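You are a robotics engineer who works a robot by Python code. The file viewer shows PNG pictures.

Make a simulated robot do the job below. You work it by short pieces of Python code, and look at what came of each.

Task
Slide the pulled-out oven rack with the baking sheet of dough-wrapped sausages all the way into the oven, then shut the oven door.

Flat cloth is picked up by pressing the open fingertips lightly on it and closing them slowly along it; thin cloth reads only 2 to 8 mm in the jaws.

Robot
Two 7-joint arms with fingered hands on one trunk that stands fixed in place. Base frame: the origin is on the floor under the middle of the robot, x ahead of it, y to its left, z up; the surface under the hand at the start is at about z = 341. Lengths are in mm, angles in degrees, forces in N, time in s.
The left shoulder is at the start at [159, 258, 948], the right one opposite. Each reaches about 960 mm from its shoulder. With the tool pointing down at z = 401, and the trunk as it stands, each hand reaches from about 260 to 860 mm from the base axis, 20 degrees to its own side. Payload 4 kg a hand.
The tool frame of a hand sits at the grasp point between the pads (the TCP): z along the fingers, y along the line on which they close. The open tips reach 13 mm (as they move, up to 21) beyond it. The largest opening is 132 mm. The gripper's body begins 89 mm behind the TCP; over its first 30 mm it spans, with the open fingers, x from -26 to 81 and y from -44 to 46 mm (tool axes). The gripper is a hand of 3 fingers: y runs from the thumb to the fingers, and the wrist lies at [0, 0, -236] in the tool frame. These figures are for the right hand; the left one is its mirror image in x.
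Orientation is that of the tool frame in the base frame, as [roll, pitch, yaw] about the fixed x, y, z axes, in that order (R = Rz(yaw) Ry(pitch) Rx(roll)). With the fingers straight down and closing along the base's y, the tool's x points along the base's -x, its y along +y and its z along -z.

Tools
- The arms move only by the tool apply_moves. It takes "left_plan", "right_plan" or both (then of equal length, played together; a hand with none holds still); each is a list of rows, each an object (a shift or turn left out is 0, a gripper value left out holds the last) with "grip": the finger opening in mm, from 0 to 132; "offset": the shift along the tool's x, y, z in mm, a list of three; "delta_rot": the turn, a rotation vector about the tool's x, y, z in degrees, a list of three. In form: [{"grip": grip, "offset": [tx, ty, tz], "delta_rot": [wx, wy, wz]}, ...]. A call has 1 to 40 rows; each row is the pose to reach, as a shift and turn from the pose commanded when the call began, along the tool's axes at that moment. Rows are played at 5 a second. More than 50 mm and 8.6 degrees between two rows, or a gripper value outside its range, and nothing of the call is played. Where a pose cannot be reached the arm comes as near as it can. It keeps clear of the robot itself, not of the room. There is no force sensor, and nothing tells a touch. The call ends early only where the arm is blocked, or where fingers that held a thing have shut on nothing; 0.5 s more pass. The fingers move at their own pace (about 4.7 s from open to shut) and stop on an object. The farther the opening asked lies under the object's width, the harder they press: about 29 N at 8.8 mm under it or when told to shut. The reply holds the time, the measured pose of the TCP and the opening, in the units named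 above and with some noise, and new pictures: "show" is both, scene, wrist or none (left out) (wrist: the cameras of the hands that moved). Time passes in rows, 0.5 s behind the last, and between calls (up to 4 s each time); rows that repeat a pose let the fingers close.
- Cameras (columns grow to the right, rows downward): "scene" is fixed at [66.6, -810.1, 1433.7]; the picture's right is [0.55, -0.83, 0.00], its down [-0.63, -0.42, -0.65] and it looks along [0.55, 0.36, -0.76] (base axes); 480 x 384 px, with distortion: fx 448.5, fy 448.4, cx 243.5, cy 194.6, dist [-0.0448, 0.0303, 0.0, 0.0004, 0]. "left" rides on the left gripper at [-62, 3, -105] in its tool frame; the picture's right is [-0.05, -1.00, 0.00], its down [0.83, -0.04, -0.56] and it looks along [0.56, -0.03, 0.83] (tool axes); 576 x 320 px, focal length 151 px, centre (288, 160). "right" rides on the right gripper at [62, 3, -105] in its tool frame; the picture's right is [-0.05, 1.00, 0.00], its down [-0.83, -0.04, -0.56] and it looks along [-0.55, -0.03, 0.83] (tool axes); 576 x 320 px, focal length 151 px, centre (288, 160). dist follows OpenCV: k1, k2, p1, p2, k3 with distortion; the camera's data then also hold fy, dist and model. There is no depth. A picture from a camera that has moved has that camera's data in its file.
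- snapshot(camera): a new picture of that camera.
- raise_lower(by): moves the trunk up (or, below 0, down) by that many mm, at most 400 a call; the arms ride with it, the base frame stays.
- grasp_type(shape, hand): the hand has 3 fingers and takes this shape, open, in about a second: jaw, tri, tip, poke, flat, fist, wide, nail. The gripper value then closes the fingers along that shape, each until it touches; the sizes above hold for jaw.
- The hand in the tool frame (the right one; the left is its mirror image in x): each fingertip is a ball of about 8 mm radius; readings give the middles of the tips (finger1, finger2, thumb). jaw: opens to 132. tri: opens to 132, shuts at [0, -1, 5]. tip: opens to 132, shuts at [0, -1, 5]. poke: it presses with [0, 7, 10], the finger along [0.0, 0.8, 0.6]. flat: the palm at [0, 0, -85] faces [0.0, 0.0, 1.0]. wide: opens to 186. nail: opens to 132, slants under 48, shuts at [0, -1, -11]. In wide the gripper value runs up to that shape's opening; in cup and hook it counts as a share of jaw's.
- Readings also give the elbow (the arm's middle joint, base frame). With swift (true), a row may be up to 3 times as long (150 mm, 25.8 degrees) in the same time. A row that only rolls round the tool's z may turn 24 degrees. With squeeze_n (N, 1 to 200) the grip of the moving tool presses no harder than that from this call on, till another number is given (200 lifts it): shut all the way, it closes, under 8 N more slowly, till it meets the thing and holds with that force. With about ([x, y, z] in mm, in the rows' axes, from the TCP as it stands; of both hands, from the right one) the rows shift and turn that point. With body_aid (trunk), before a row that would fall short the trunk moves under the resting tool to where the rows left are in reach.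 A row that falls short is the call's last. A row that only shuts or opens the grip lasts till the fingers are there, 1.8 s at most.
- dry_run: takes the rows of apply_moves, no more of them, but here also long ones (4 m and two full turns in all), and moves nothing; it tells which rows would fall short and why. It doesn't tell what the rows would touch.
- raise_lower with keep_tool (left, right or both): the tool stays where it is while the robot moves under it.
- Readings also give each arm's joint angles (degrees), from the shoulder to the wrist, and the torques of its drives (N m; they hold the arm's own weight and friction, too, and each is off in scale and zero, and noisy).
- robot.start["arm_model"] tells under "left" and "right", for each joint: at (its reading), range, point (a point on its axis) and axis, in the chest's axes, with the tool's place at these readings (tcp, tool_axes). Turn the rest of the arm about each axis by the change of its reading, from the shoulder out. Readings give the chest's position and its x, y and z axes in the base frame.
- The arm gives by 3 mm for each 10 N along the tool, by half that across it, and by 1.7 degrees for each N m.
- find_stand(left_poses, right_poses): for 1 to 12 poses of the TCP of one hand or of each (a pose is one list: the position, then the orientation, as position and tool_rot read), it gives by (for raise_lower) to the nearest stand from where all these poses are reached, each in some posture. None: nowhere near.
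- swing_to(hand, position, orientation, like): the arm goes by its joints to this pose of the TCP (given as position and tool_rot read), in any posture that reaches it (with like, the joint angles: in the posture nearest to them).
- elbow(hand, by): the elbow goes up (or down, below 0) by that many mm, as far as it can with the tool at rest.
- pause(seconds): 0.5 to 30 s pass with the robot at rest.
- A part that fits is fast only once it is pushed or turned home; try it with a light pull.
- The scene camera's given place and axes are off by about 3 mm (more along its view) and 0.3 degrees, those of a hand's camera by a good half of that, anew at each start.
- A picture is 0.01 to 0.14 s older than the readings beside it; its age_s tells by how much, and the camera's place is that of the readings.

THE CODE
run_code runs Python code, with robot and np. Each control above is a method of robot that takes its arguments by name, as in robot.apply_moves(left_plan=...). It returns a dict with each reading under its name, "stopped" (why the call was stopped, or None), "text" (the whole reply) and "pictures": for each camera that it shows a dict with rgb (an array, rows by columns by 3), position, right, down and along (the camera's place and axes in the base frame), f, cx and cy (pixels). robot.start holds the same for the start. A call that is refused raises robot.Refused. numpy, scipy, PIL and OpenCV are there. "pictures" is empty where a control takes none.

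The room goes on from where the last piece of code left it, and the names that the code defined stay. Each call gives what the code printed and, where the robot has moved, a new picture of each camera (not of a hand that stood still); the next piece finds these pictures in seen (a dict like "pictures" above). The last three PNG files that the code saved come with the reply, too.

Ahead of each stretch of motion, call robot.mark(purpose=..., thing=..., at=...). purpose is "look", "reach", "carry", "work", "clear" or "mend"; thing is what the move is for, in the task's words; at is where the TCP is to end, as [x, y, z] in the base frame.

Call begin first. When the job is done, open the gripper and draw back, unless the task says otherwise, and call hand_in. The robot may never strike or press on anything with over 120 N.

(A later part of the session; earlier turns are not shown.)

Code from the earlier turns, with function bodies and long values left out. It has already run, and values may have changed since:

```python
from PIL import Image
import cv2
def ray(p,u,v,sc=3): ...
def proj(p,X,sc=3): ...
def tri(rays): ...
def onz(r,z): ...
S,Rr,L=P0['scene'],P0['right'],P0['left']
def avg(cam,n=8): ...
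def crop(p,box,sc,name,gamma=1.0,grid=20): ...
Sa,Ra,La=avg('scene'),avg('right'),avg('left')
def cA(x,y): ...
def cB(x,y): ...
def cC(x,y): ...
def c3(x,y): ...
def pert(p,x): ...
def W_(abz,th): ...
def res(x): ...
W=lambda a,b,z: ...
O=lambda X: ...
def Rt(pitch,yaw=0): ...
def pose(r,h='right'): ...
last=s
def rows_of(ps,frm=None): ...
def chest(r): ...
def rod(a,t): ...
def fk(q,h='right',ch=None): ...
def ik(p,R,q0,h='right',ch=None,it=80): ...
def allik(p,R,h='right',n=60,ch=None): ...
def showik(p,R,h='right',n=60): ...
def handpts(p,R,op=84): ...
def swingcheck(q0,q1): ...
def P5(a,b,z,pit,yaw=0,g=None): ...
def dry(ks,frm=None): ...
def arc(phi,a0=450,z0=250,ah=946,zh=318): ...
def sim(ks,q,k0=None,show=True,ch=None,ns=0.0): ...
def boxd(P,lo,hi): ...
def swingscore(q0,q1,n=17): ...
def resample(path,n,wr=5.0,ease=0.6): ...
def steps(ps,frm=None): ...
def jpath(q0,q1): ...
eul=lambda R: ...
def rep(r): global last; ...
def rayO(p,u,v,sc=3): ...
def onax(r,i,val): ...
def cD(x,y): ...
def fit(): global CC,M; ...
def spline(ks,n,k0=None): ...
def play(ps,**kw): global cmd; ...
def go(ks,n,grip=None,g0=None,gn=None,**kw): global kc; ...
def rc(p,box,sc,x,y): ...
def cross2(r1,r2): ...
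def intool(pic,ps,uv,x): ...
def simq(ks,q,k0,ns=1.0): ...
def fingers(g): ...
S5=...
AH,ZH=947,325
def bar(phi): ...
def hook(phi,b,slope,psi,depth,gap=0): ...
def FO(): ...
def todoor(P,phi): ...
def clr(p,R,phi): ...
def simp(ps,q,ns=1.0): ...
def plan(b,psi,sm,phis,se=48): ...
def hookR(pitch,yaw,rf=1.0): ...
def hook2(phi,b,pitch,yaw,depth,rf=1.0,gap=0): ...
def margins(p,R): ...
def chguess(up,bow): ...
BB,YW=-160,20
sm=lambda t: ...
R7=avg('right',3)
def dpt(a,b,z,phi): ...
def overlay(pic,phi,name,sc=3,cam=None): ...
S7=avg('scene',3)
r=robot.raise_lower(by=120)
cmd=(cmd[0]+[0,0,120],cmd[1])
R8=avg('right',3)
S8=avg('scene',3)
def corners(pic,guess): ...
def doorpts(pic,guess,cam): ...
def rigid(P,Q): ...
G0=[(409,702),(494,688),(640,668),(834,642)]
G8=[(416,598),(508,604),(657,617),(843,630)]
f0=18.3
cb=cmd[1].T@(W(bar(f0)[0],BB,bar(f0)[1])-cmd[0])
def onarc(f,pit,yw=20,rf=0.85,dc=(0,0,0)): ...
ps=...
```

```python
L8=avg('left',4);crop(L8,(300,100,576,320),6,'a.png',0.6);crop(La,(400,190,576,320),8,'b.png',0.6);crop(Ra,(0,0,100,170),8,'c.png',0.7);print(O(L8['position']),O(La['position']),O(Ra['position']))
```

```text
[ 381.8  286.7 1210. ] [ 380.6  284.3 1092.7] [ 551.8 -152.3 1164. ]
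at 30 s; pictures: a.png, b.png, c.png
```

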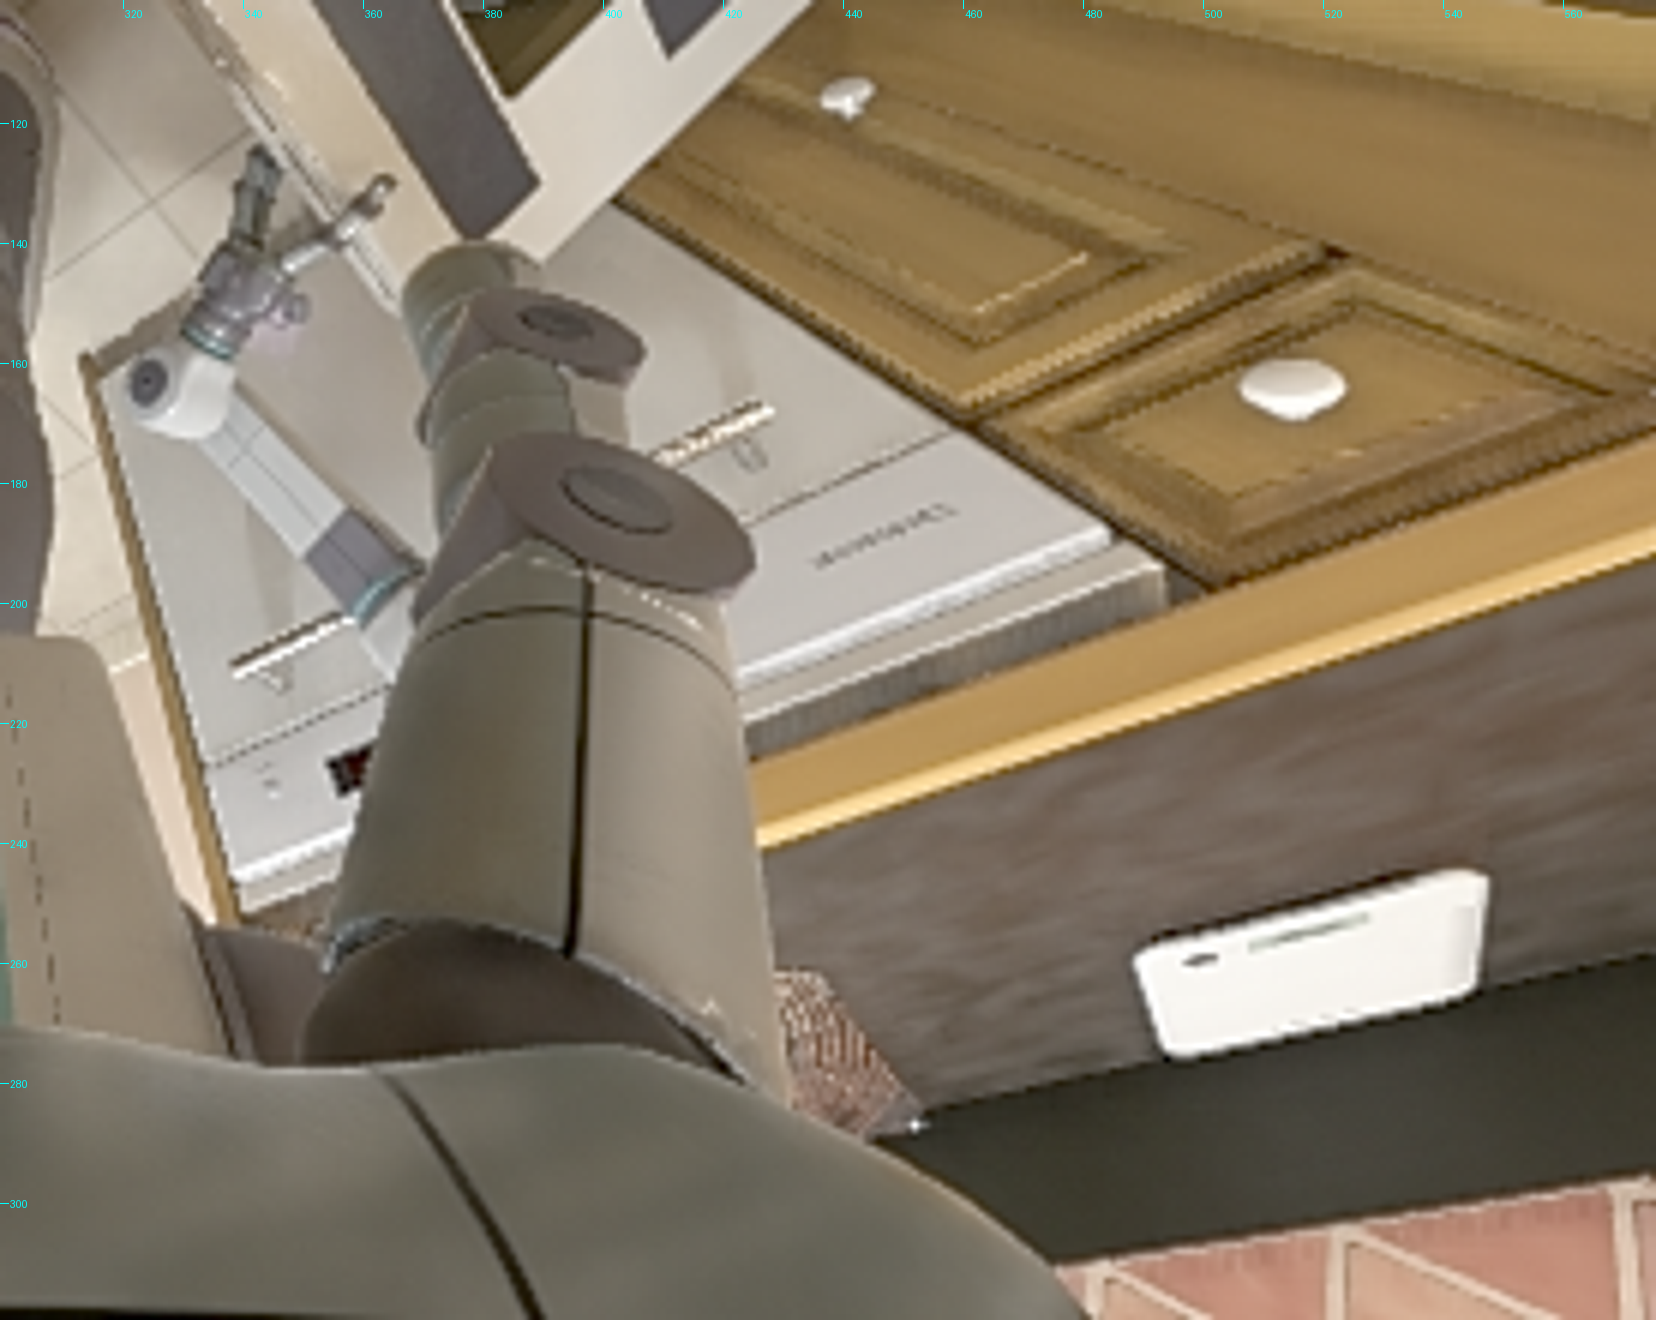

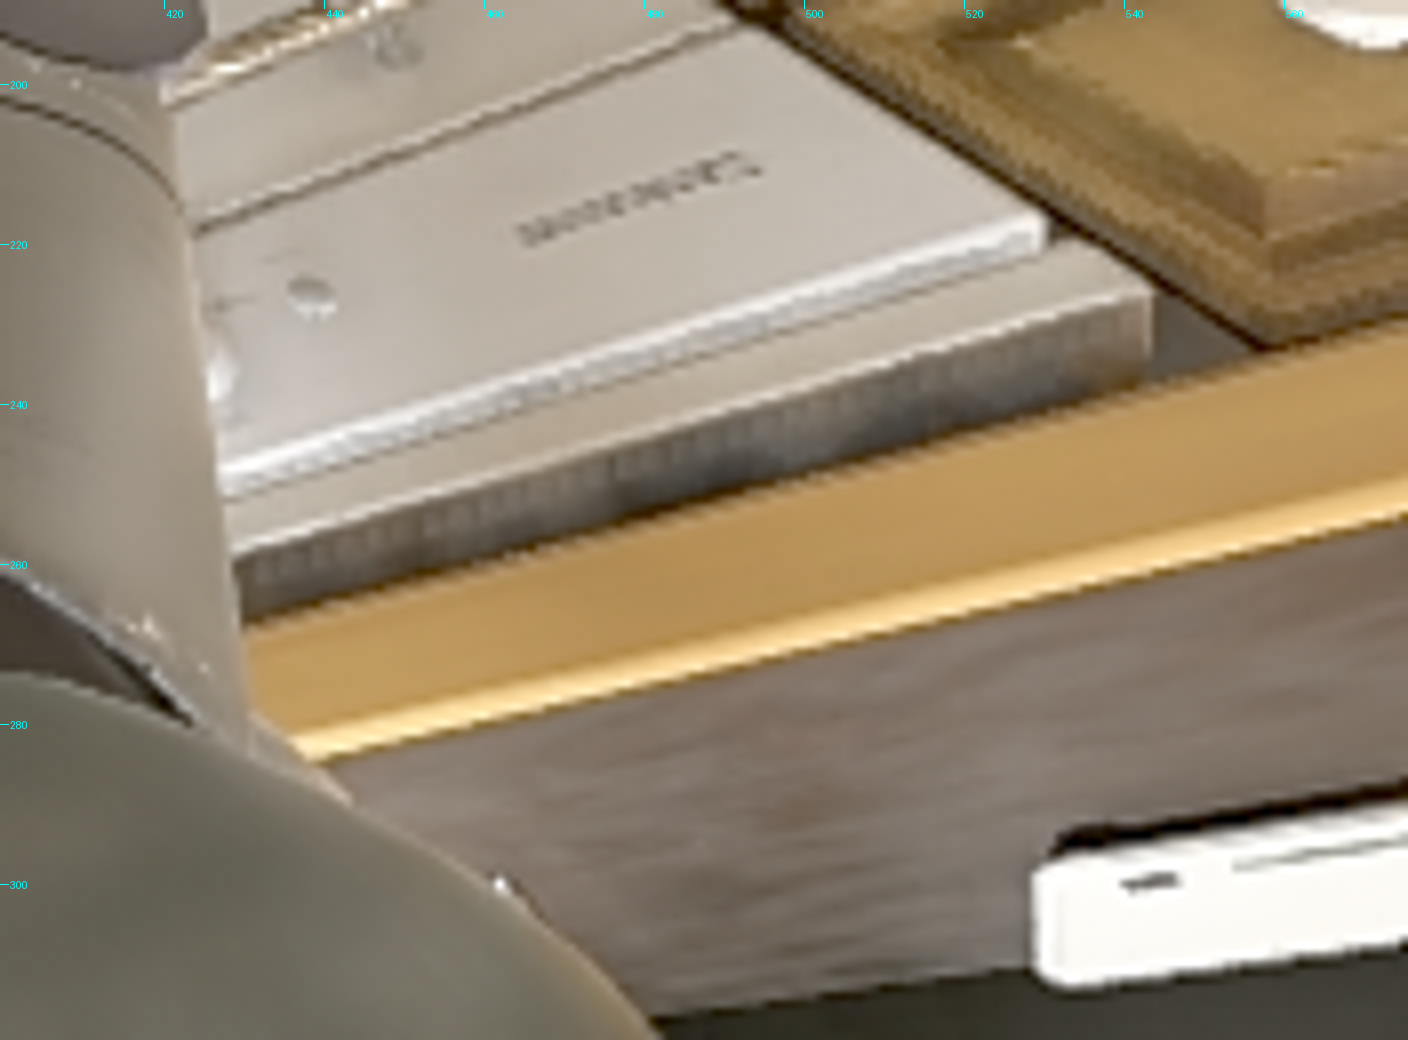

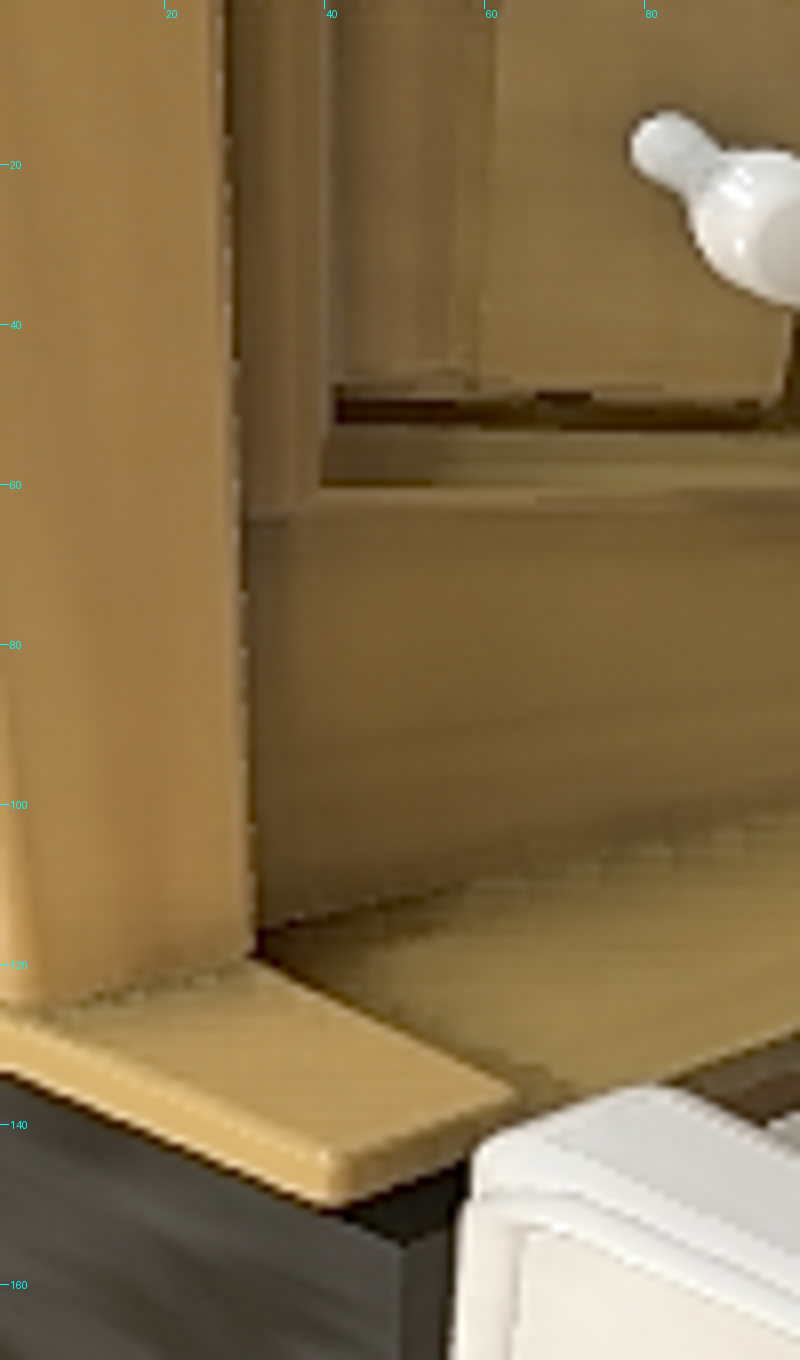

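```python
def crossbz(r1,r2):
    (o1,d1),(o2,d2)=r1,r2;i=[1,2];t=np.linalg.solve(np.stack([d1[i],-d2[i]],1),(o2-o1)[i]);return o1+t[0]*d1
rb=rc(Ra,(0,0),8,240,400);rt=rc(Ra,(0,0),8,22,900)
for nm,r_,rr in[('bot',rc(L8,(300,100),6,900,706),rb),('bot',rc(L8,(300,100),6,1500,488),rb),('bot',rc(La,(400,190),8,400,585),rb),('top',rc(L8,(300,100),6,900,785),rt),('top',rc(L8,(300,100),6,1500,582),rt),('top',rc(La,(400,190),8,400,718),rt)]:print(nm,crossbz(r_,rr))
print('dw top',tri([rc(L8,(300,100),6,1107,522),rc(La,(400,190),8,1043,215)]),tri([rc(L8,(300,100),6,1164,567),rc(La,(400,190),8,1152,292)]))
print('basket',onax(rc(L8,(300,100),6,800,970),2,912))
def elbclr(q,be=-462,zt=912):
    p,R,P,AX=fk(q);c=O(P[3]);ax=O(AX[3]);u=np.cross(ax,[0,0,1]);u/=np.linalg.norm(u);v=np.cross(ax,u);t=np.linspace(0,2*np.pi,48)
    pts=np.concatenate([c+h*ax+55*(np.outer(np.cos(t),u)+np.outer(np.sin(t),v)) for h in(-45,0,45)])
    box=((-300,-1000,0),(1500,be,zt));fa=np.array([O(P[4]+(P[5]-P[4])*k) for k in np.linspace(-0.2,1,12)])
    return boxd(pts,*box).min(),boxd(fa,*box).min()-48
AH,ZH=951,316;f0=17.9;cb=cmd[1].T@(W(bar(f0)[0],BB,bar(f0)[1])-cmd[0]);print(cb)
for ym,pm,ns in[(20,22,1),(20,22,0),(20,22,2),(20,12,1),(20,35,1),(32,22,1),(32,12,1),(40,18,1)]:
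    fs=np.linspace(f0,88.5,45);ps=[onarc(f,np.interp(f,[f0,40,90],[12,pm,28]),np.interp(f,[f0,28,90],[20,ym,20])) for f in fs];Q,w,cl=simp(ps,last['right_joint angles'],ns)
    print(ym,pm,ns,round(w,1),round(cl),np.min([elbclr(q) for q in Q],0),Q[:,1].max().round())
```

```text
bot [ 497.8 -460.7  872.8]
bot [ 759.1 -460.7  872.7]
bot [ 402.5 -461.7  871.8]
top [ 467.1 -453.5  914. ]
top [ 717.7 -455.4  912.5]
top [ 373.4 -458.3  910.1]
dw top (array([ 645.7, -457.6,  820.5]), array([0.4, 0.4])) (array([ 652.2, -482.9,  841.7]), array([0.5, 0.5]))
basket [ 360.8 -680.   912. ]
[ 5.2 51.7 -2. ]
20 22 1 0.0 71 [4.7 1.3] 145.0
20 22 0 0.1 71 [4.7 1.2] 147.0
20 22 2 0.0 71 [4.7 1.5] 142.0
20 12 1 0.0 71 [4.3 0.7] 145.0
20 35 1 0.0 72 [4.6 2.2] 145.0
32 22 1 0.0 75 [ 6.8 -1.8] 145.0
32 12 1 0.0 75 [ 7.2 -2.4] 144.0
40 18 1 0.0 77 [ 9.3 -2.1] 144.0
at 30 s; pictures: none, as the robot has not moved
```

```python
def swivel(q,dz):
    q=np.array(q,float);p,R,P,AX=fk(q);z0=P[3][2]
    for i in range(400):
        pp,RR,P,AX=fk(q)
        if P[3][2]<=z0+dz:break
        J=np.r_[np.cross(AX,pp-P).T/300,AX.T];nv=np.linalg.svd(J)[2][-1]
        if fk(q+nv)[2][3][2]>P[3][2]:nv=-nv
        q,_=ik(p,R,q+nv*0.7)
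    return q
qn=np.array(last['right_joint angles']);print(O(fk(qn)[2][3]),O(last['right_elbow']),O(fk(qn)[0]),O(pose(last)[0]))
for dz in(-8,-15,-22,-30):
  qs=swivel(qn,dz);print(dz,qs.round(),O(fk(qs)[2][3]))
  for ym,pm,ns in[(20,24,0),(20,24,1),(20,24,4),(28,28,1)]:
    fs=np.linspace(f0,88.5,45);ps=[onarc(f,np.interp(f,[f0,40,90],[12,pm,26]),np.interp(f,[f0,40,90],[20,ym,ym])) for f in fs];Q,w,cl=simp(ps,qs,ns)
    print('  ',ym,pm,ns,round(w,1),round(cl),np.min([elbclr(q,-458) for q in Q],0),Q.min(0).round(),Q.max(0).round())
```

```text
[ 303.1 -357.7  867.3] [ 303.7 -357.9  867.3] [ 435.7 -158.9  475.4] [ 436.8 -159.3  473.3]
-8 [ -4.  47. -81.  69. -73. -96.  -6.] [ 355.1 -330.4  859.1]
   20 24 0 0.0 102 [26.7 24.4] [ -7.  47. -81.  69. -72. -95. -12.] [  4. 136. -54. 130. -54. -30.  38.]
   20 24 1 0.0 101 [25.8 23.4] [ -8.  47. -81.  69. -72. -95. -12.] [  6. 135. -54. 131. -54. -28.  36.]
   20 24 4 0.1 98 [23.2 20.8] [-12.  47. -81.  69. -73. -95. -13.] [ 12. 134. -56. 131. -54. -24.  31.]
   28 28 1 0.0 101 [26.7 21.1] [ -7.  47. -81.  69. -81. -95.  -9.] [  4. 136. -53. 127. -64. -34.  59.]
-15 [   8.   47. -101.   69.  -61. -102.   -3.] [ 385.3 -303.4  852.2]
   20 24 0 0.0 125 [50. 39.] [   8.   48. -101.   70.  -64. -102.  -10.] [ 28. 129. -62. 130. -56. -18.  20.]
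   20 24 1 0.0 123 [47.7 37.3] [   8.   48. -100.   70.  -65. -102.  -11.] [ 24. 130. -60. 130. -56. -19.  23.]
   20 24 4 0.1 117 [41.6 32.9] [   3.   48. -100.   70.  -65. -102.  -11.] [ 20. 132. -58. 130. -55. -21.  26.]
   28 28 1 0.0 123 [48.4 34.6] [   8.   48. -101.   70.  -92. -102.   -6.] [ 20. 131. -54. 126. -61. -24.  58.]
-22 [  18.   46. -118.   71.  -50. -108.    1.] [ 407.9 -273.3  845.1]
   20 24 0 0.0 147 [72.4 51.3] [  19.   46. -121.   71.  -64. -108.  -10.] [ 48. 126. -74. 130. -50. -12.   0.]
   20 24 1 0.0 143 [68.1 48.6] [  18.   46. -118.   71.  -63. -108.  -10.] [ 41. 127. -70. 130. -50. -14.   8.]
   20 24 4 0.0 133 [58.1 41.8] [  16.   46. -117.   71.  -64. -108.  -10.] [ 28. 129. -62. 130. -51. -17.  20.]
   28 28 1 0.0 144 [69.1 46. ] [  18.   46. -119.   71. -102. -108.   -4.] [ 37. 128. -58. 126. -50. -16.  61.]
-30 [  28.   42. -135.   72.  -37. -114.    6.] [ 425.5 -236.4  837.1]
   20 24 0 0.0 174 [99.7 63.1] [  28.   42. -146.   73.  -67. -114.  -19.] [ 64. 127. -85. 130. -37. -11.   6.]
   20 24 1 0.0 166 [91.6 59.6] [  28.   42. -138.   73.  -66. -114.  -11.] [ 55. 126. -79. 130. -37. -11.   6.]
   20 24 4 0.0 149 [74.5 49.9] [  27.   43. -134.   73.  -63. -113.  -10.] [ 36. 128. -67. 130. -38. -15.  13.]
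   28 28 1 0.0 167 [93.1 56.4] [  28.   42. -140.   73. -111. -113.   -2.] [ 56. 127. -60. 126. -37. -11.  65.]
at 30 s; pictures: none, as the robot has not moved
```

```python
p,R=pose(last);tp=np.array(last['right_fingertips'])[:2]
print('tips in door frame',todoor(O(p+tp@R.T),f0))
ct=tp.mean(0);td=todoor(O(cmd[0]+cmd[1]@ct)[None],f0)[0];print('cmd tip',td)
def tiparc(f,extra=0):
    pit=np.interp(f,[f0,45,89],[12,24,28]);yw=np.interp(f,[f0,45,82],[20,18,4]);R=hookR(pit,yw,0.85)
    a,z=arc(f,td[0]+np.interp(f,[f0,35,89],[0,2,4])+extra,td[2],AH,ZH)
    return W(a,td[1],z)-R@ct,R
qs=swivel(qn,-15);fs=np.linspace(f0,89,45);Q,w,cl=simp([tiparc(f) for f in fs],qs);print(w,cl,Q.min(0),Q.max(0),np.min([elbclr(q,-458) for q in Q],0),O(tiparc(88.5)[0]),clr(*tiparc(88.5),88.5))
assert w<1 and 414<td[0]<432
robot.mark(purpose='work',thing='oven door',at=[float(v) for v in tiparc(88.5)[0]])
r=robot.elbow(hand='right',by=-15);rep(r)
t=robot.dry_run(right_plan=rows_of([tiparc(f) for f in fs[2::2]]))['text'].split('\n')[0];print(t)
Q,w,cl=simp([tiparc(f) for f in fs],r['right_joint angles']);ec=np.min([elbclr(q,-458) for q in Q]);print(ec)
def ramp(a,b,n):
    v=np.minimum(1,np.minimum(np.arange(n)+1,n-np.arange(n))/3.0);return a+(b-a)*np.cumsum(v)/v.sum()
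if t.startswith('every') and ec>20:
    r=play([tiparc(f) for f in ramp(f0,55,20)])
    R9=avg('right',3);crop(R9,(0,0,576,320),3,'a.png',0.7)
    S9=avg('scene',3);overlay(S9,55,'b.png',cam=CC['S'])
```

```text
tips in door frame [[ 427.9 -162.9  240.8]
 [ 418.7 -140.8  240.5]]
cmd tip [ 423.  -151.3  244. ]
0.01056334698792611 122.03996069295648 [   7.8   47.9 -100.3   70.2  -63.1 -102.1  -23.4] [ 21.  130.  -54.6 135.2 -13.2 -32.1  -3.4] [47.2 38.1] [ 891.6 -152.2  900.7] [ 85.8  55.1 126.6  84.7   3.3   3.8  31.5]
t 32.0 stop None abz [ 438.3 -158.6  475. ] err [ 0.8  0.4 -1.5] pitch 11.8 yaw 20.1 g 123.8
 q [0.2, 47.5, -88.0, 69.1, -68.5, -98.1, -5.4] el [ 368.5 -320.6  858.8] 
 tq [-3.42, 6.37, -1.4, 3.4, -1.17, -1.73, 0.27] chest [57.1, -1.9, 1113.9] tips [[10.9, 68.5, 5.6], [-12.3, 70.4, 5.3], [-0.1, -72.3, 4.8]]
every row is in reach
29.3214512942682
t 36.5 stop None abz [ 613.1 -155.8  765.2] err [-2.1 -0.1 -3.2] pitch 25.5 yaw 14.5 g 125.3
 q [5.0, 114.2, -81.8, 133.9, -51.4, -78.0, -6.9] el [ 493.4 -332.6 1211.9] 
 tq [4.7, 14.27, 3.65, 0.2, -0.66, -3.13, 0.26] chest [57.2, -2.7, 1113.9] tips [[12.1, 70.3, 4.7], [-12.1, 68.8, 6.3], [-0.1, -72.3, 4.8]]
["right joints allow a turn about the tool's z of: [190.0, -200.0]"]
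at 36 s; pictures: scene, right, a.png, b.png
```

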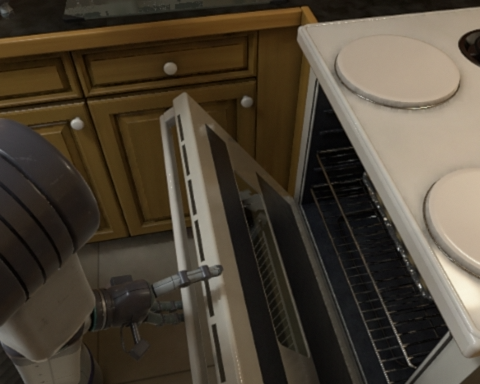

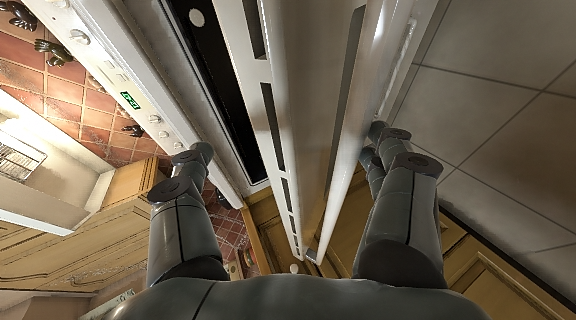

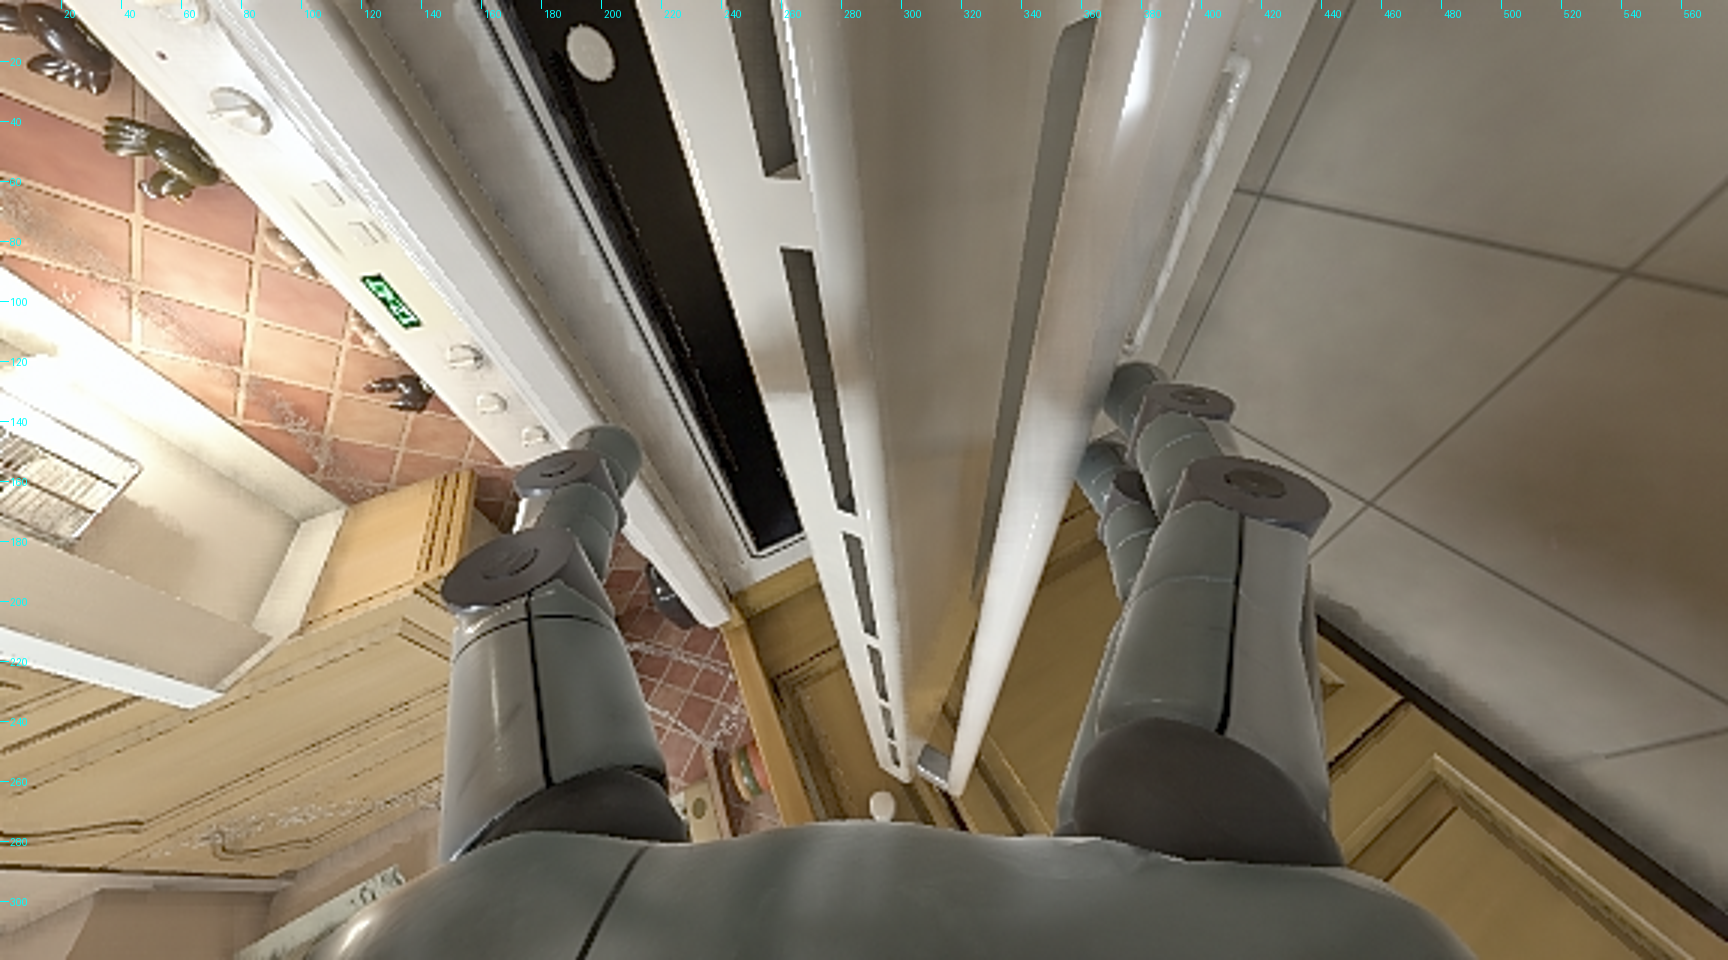

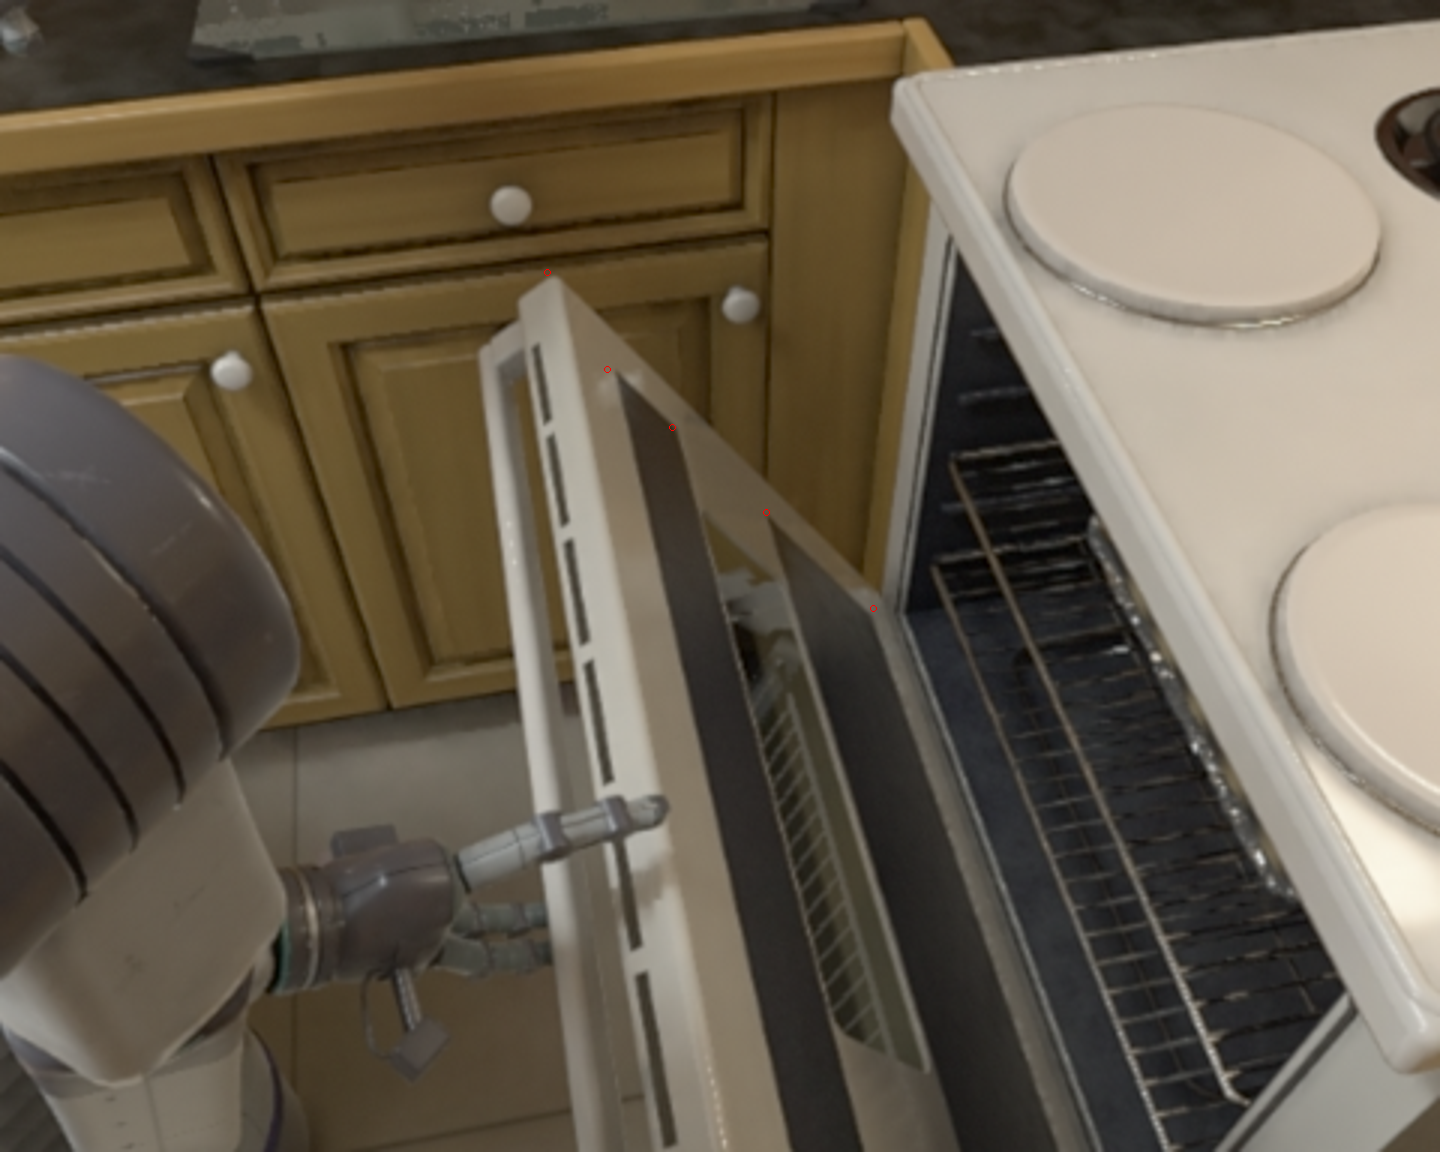

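```python
G9=[(614,371),(678,429),(770,518),(873,614)]
for cam in(S,CC['S']):
    D0=doorpts(S5,G0,cam);D9=np.array([onax(rayO(cam,u,v),1,308)[[0,2]] for u,v in G9]);print(D9.T,rigid(D0,D9))
print('handle',cross2(rayO(S,528,600),rayO(R9,1068,400)),cross2(rayO(CC['S'],528,600),rayO(R9,1068,400)),bar(55))
print('slot',cross2(rayO(S,598,720),rayO(R9,820,380)),cross2(rayO(CC['S'],598,720),rayO(R9,820,380)),arc(55,391,317.3,AH,ZH))
p,R=pose(last);print(O(p+np.array(last['right_fingertips'])@R.T))
print('lip',cross2(rayO(S,1160,600),rayO(R9,520,330)),onax(rayO(R9,735,600),0,968),onax(rayO(R9,540,330),0,968))
fs=np.linspace(55,91,19);print(robot.dry_run(right_plan=rows_of([tiparc(f) for f in fs[1:]]))['text'].split('\n')[0])
Q,w,cl=simp([tiparc(f) for f in fs],last['right_joint angles']);print(Q[::3],[O(fk(q)[2][3]).round() for q in Q[::3]])
```

```text
[[696.1 745.9 828.5 940.8]
 [732.1 660.2 533.9 367.4]] (np.float64(53.99573217516757), array([950.7, 310.5]), np.float64(3.212795316026522))
[[695.1 745.3 828.5 941.8]
 [727.1 655.  528.3 361.1]] (np.float64(54.178569059247685), array([952.4, 304.7]), np.float64(3.1630776010775747))
handle [602.9 107.3 703.2] [602.5 102.6 703.8] (np.float64(597.4449400277177), np.float64(721.552486822601))
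slot [635.9 -50.8 766.6] [635.3 -53.6 766.7] (np.float64(630.8620933009898), np.float64(775.4707941690918))
[[ 587.7 -163.4  698.8]
 [ 585.3 -139.6  702.9]
 [ 649.9 -157.9  827.6]]
lip [ 932.5 -126.1  895.4] [968.  394.1 873.6] [968.  -78.4 891.2]
every row is in reach
[[  5.4 114.4 -81.4 133.8 -50.7 -77.8  -7. ]
 [  8.6 123.2 -78.  135.4 -44.9 -69.7  -5.4]
 [ 11.4 129.5 -73.6 134.2 -38.5 -60.6  -5.1]
 [ 12.8 132.7 -68.1 130.4 -31.7 -51.9  -6.6]
 [ 12.  133.6 -62.  124.5 -24.5 -44.3  -9.4]
 [  9.8 132.3 -56.2 116.3 -19.3 -36.9 -11.9]
 [  6.5 129.  -50.4 106.1 -16.5 -29.7 -14.1]] [array([ 491., -330., 1213.]), array([ 477., -314., 1262.]), array([ 460., -303., 1295.]), array([ 451., -296., 1312.]), array([ 452., -288., 1316.]), array([ 462., -283., 1310.]), array([ 478., -282., 1293.])]
at 36 s; pictures: scene
```

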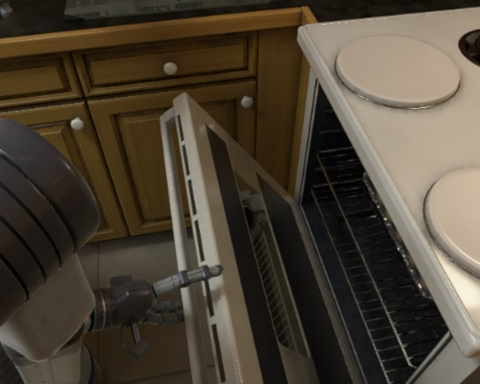

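```python
AH,ZH=951,304.5;f1=54.3
td=todoor(O(cmd[0]+cmd[1]@ct)[None],f1)[0];print(td)
z_=O(cmd[1][:,2]);pi1=np.degrees(np.arcsin(-z_[2]));yw1=np.degrees(np.arctan2(z_[1],z_[0]))
def tiparc2(f):
    R=hookR(np.interp(f,[f1,85],[pi1,27]),np.interp(f,[f1,83],[yw1,3]),0.85)
    a,z=arc(f,np.interp(f,[f1,62,86],[td[0],417,420]),td[2],AH,ZH)
    return W(a,td[1],z)-R@ct,R
fs=list(f1+np.cumsum([0.7,1.4]+[2.1]*12))
fs+=list(fs[-1]+(88-fs[-1])*np.array([.27,.5,.68,.82,.93,1]));print(np.round(fs,1),O(tiparc2(88)[0]))
robot.mark(purpose='work',thing='oven door',at=[float(v) for v in tiparc2(88)[0]])
r=play([tiparc2(f) for f in fs])
R10=avg('right',3);crop(R10,(0,0,576,320),3,'a.png',0.8)
S10=avg('scene',3);crop(S10,(0,0,480,384),3,'b.png',0.7)
L10=avg('left',3);crop(L10,(288,0,576,200),5,'c.png',0.8)
```

```text
[ 415.6 -151.3  245.6]
[55.  56.4 58.5 60.6 62.7 64.8 66.9 69.  71.1 73.2 75.3 77.4 79.5 81.6 83.3 84.8 86.  86.8 87.6 88. ] [ 898.9 -151.9  896.4]
t 41.0 stop None abz [ 892.8 -151.7  895.5] err [-6.1  0.2 -0.9] pitch 28.8 yaw 3.4 g 125.9
 q [7.6, 130.1, -52.4, 110.5, -15.8, -32.5, -14.9] el [ 471.7 -284.2 1300.5] 
 tq [6.03, 13.14, 5.18, -9.86, 0.81, -1.83, 0.15] chest [56.9, -1.6, 1115.5] tips [[12.3, 76.2, 3.9], [-12.3, 74.8, 3.0], [-0.1, -72.3, 4.8]]
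["right joints allow a turn about the tool's z of: [290.0, -190.0]"]
at 41 s; pictures: scene, right, a.png, b.png, c.png
```

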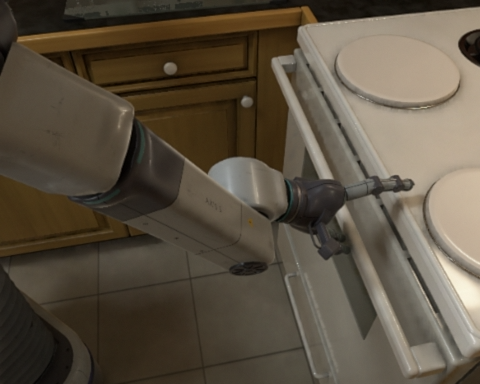

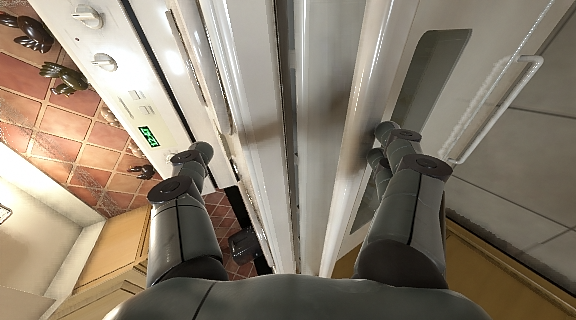

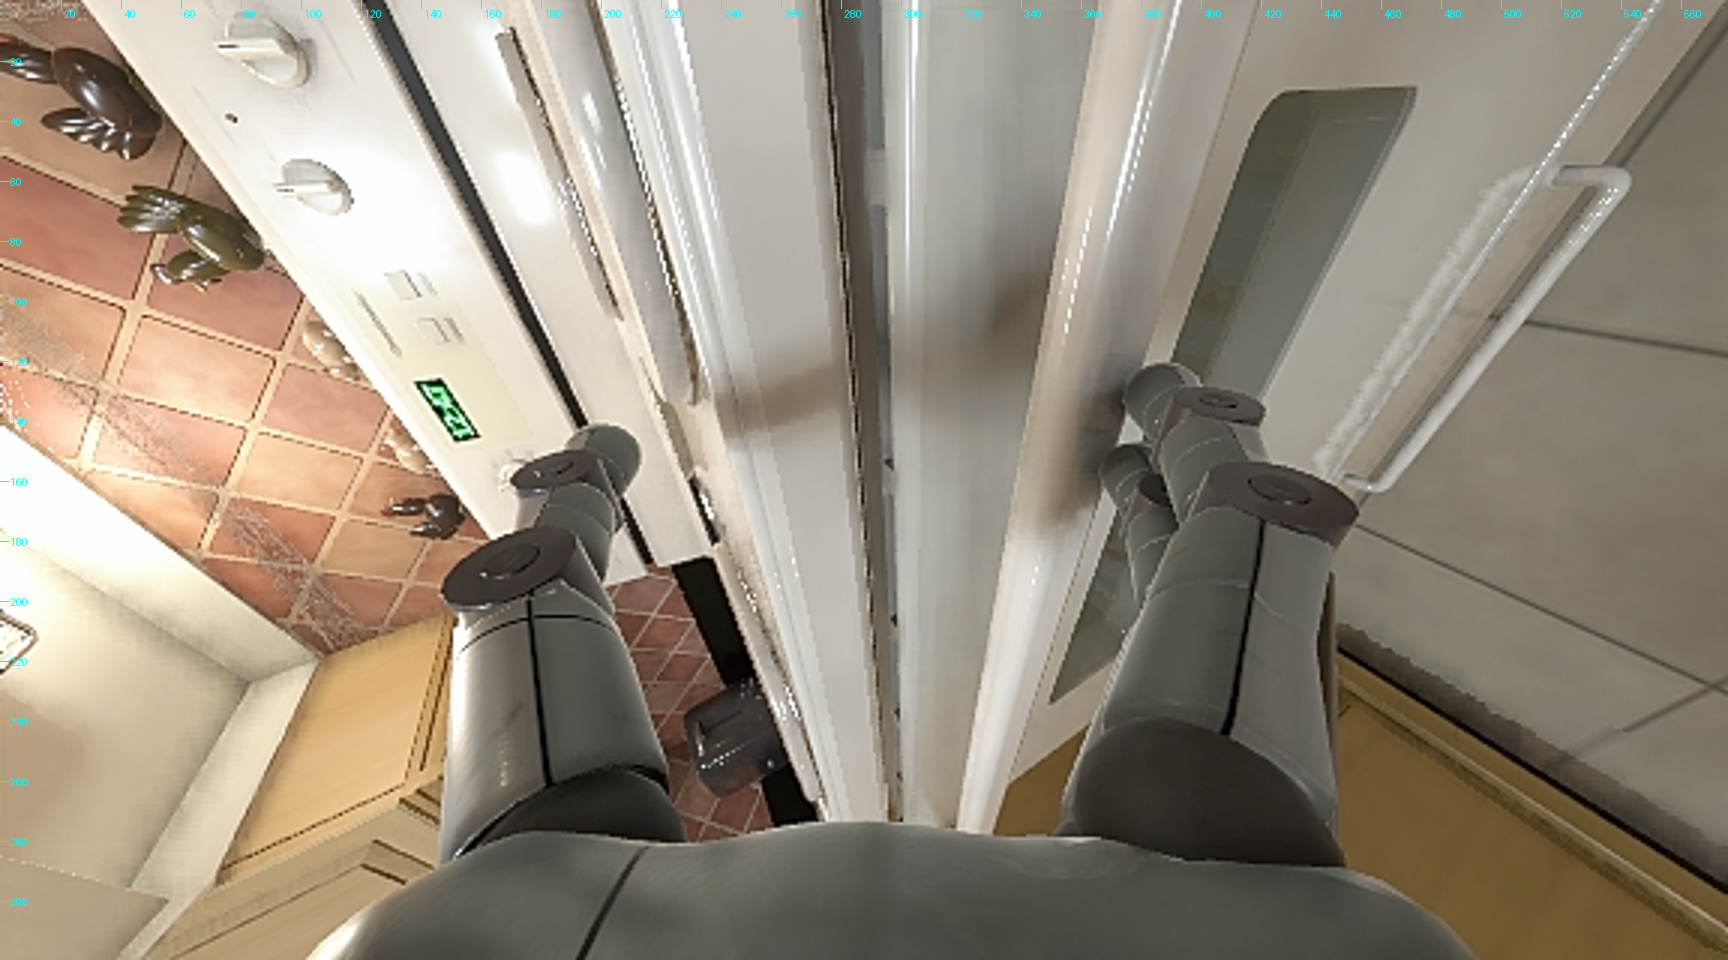

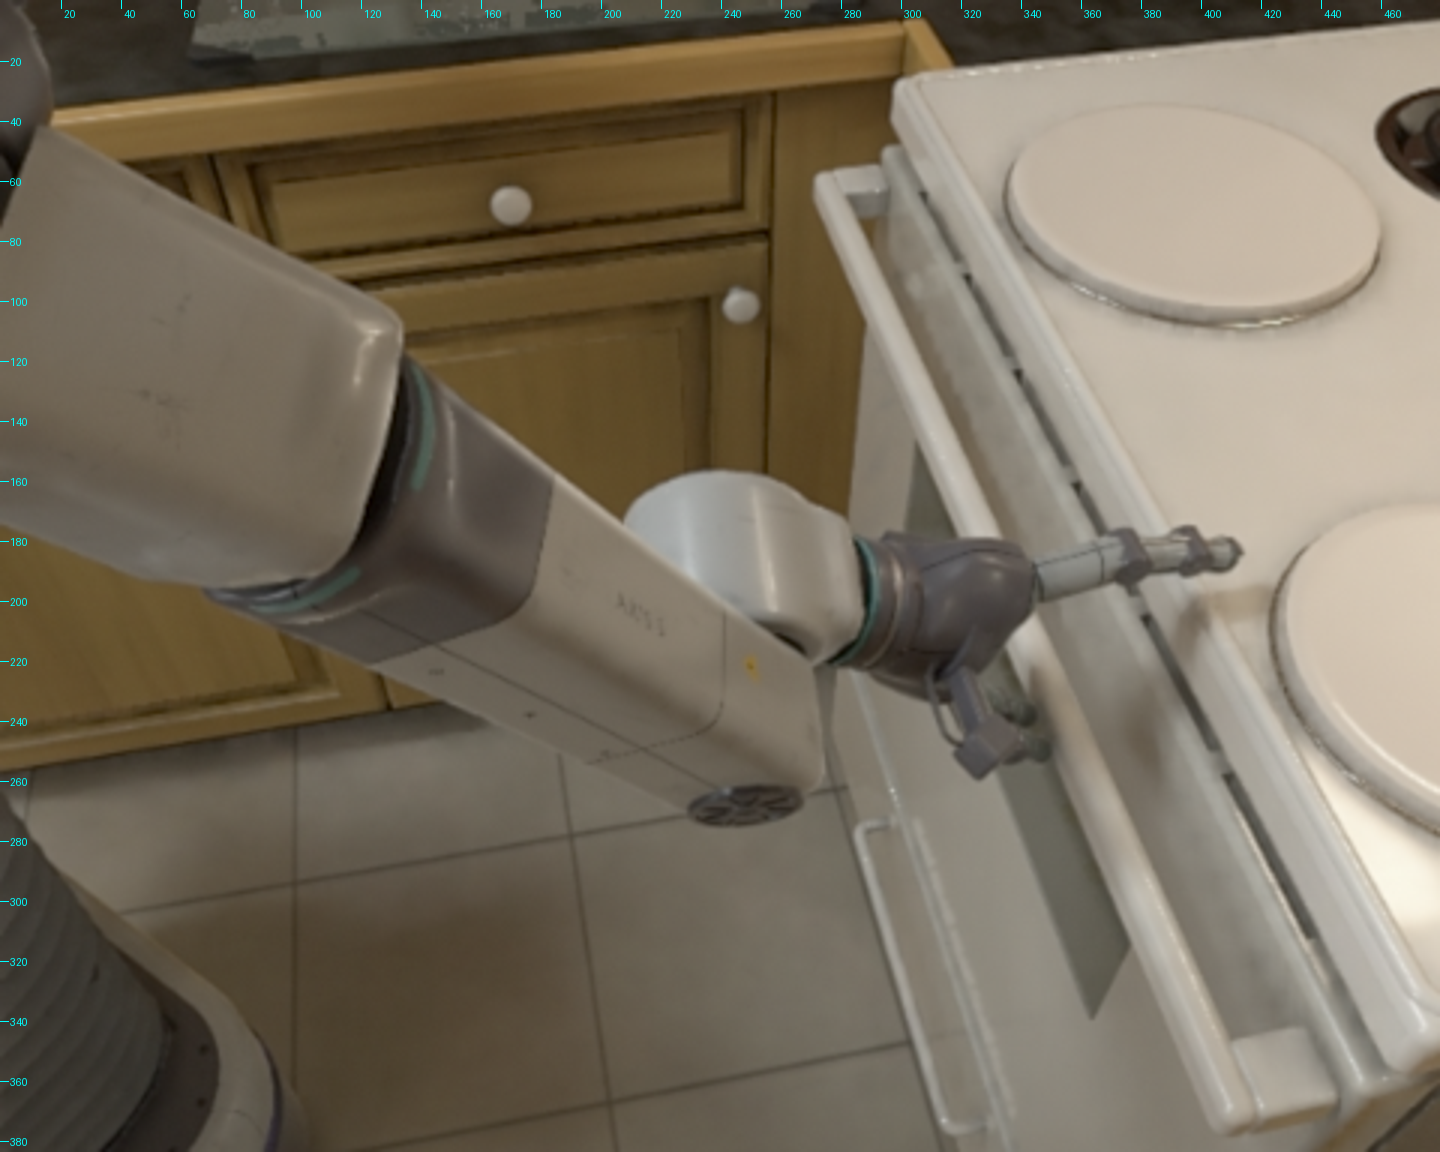

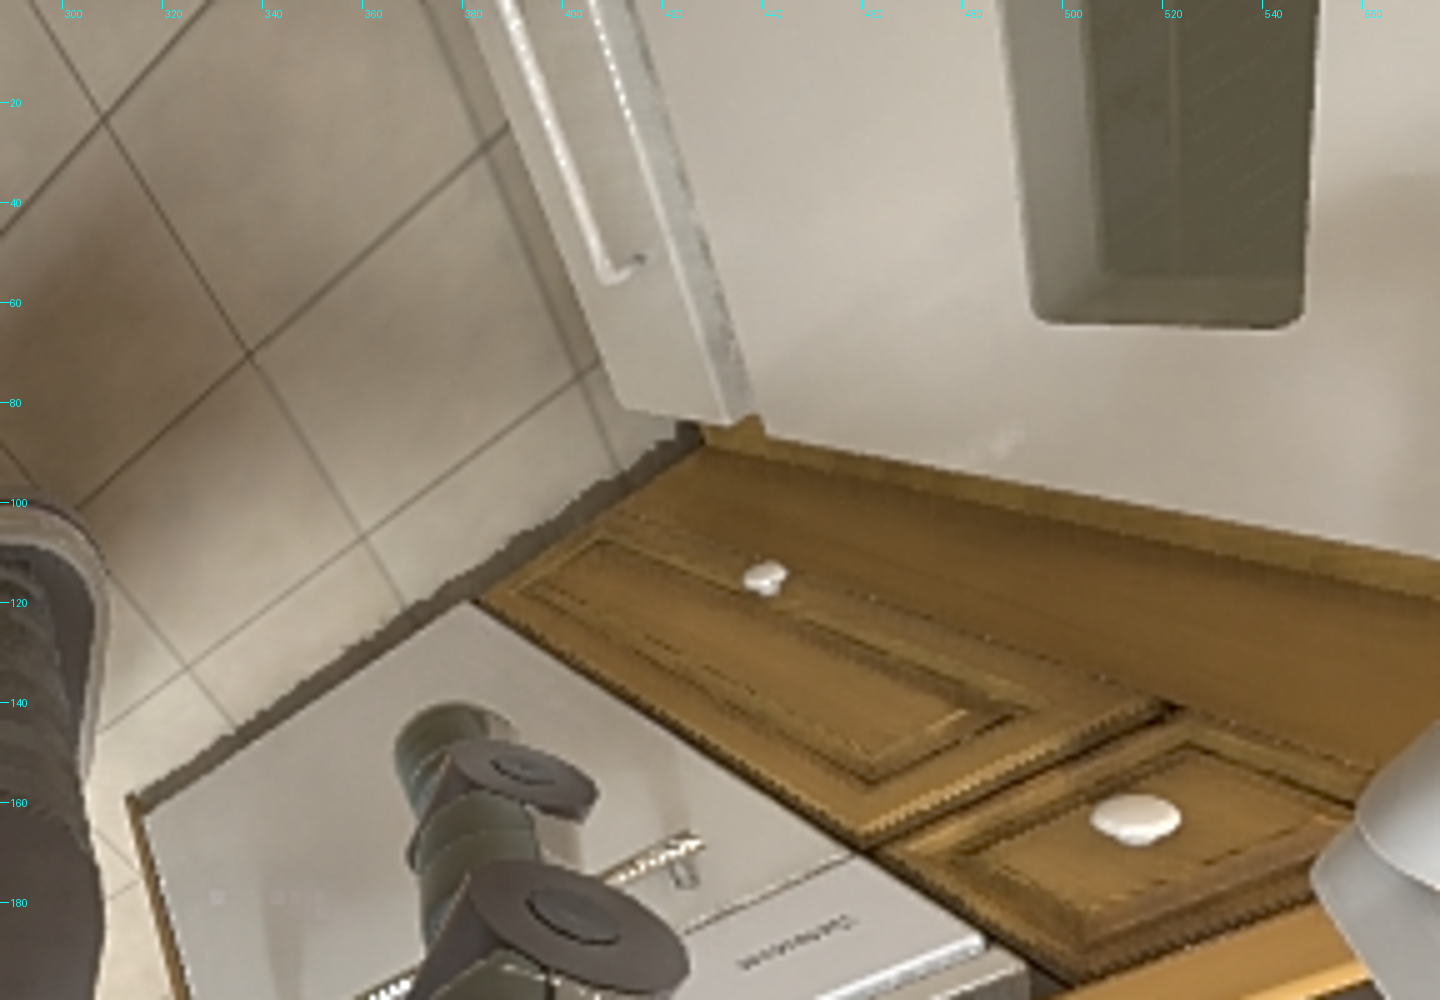

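```python
S10=avg('scene',10);crop(S10,(390,310,480,384),12,'a.png',0.6);crop(Sa,(390,310,480,384),12,'b.png',0.6)
for cam in (S,CC['S']):
    print('far edge',[onax(rayO(cam,*uv),1,376) for uv in[(882,160),(866,330),(849,500)]])
    print('slot',cross2(rayO(cam,1180,680),rayO(R10,885,330)))
print('near edge L',[onax(rc(L10,(288,0),5,*xy),1,-378) for xy in[(765,433),(1100,497),(1440,560)]],'drawer',[onax(rc(L10,(288,0),5,*xy),1,-378) for xy in[(622,408),(730,425)]])
print('face near edge (start, L8)',[onax(rc(La,(250,0),5,*xy),1,-378) for xy in[(1138,430),(1400,468),(1630,503)]])
```

```text
far edge [array([927.3, 376. , 852.7]), array([927.3, 376. , 683.6]), array([926.4, 376. , 469.6])]
slot [ 941.7 -153.5  858.6]
far edge [array([925.7, 376. , 848.9]), array([926.6, 376. , 679.1]), array([926.7, 376. , 463.8])]
slot [ 939.6 -154.8  859.8]
near edge L [array([ 929.7, -378. ,  285. ]), array([ 926.2, -378. ,  597.6]), array([ 925.6, -378. ,  764.3])] drawer [array([ 928.9, -378. ,   53. ]), array([ 931.9, -378. ,  233.4])]
face near edge (start, L8) [array([ 966.2, -378. ,  314.5]), array([ 964.7, -378. ,  499.4]), array([ 962.7, -378. ,  606.8])]
at 41 s; pictures: a.png, b.png
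```

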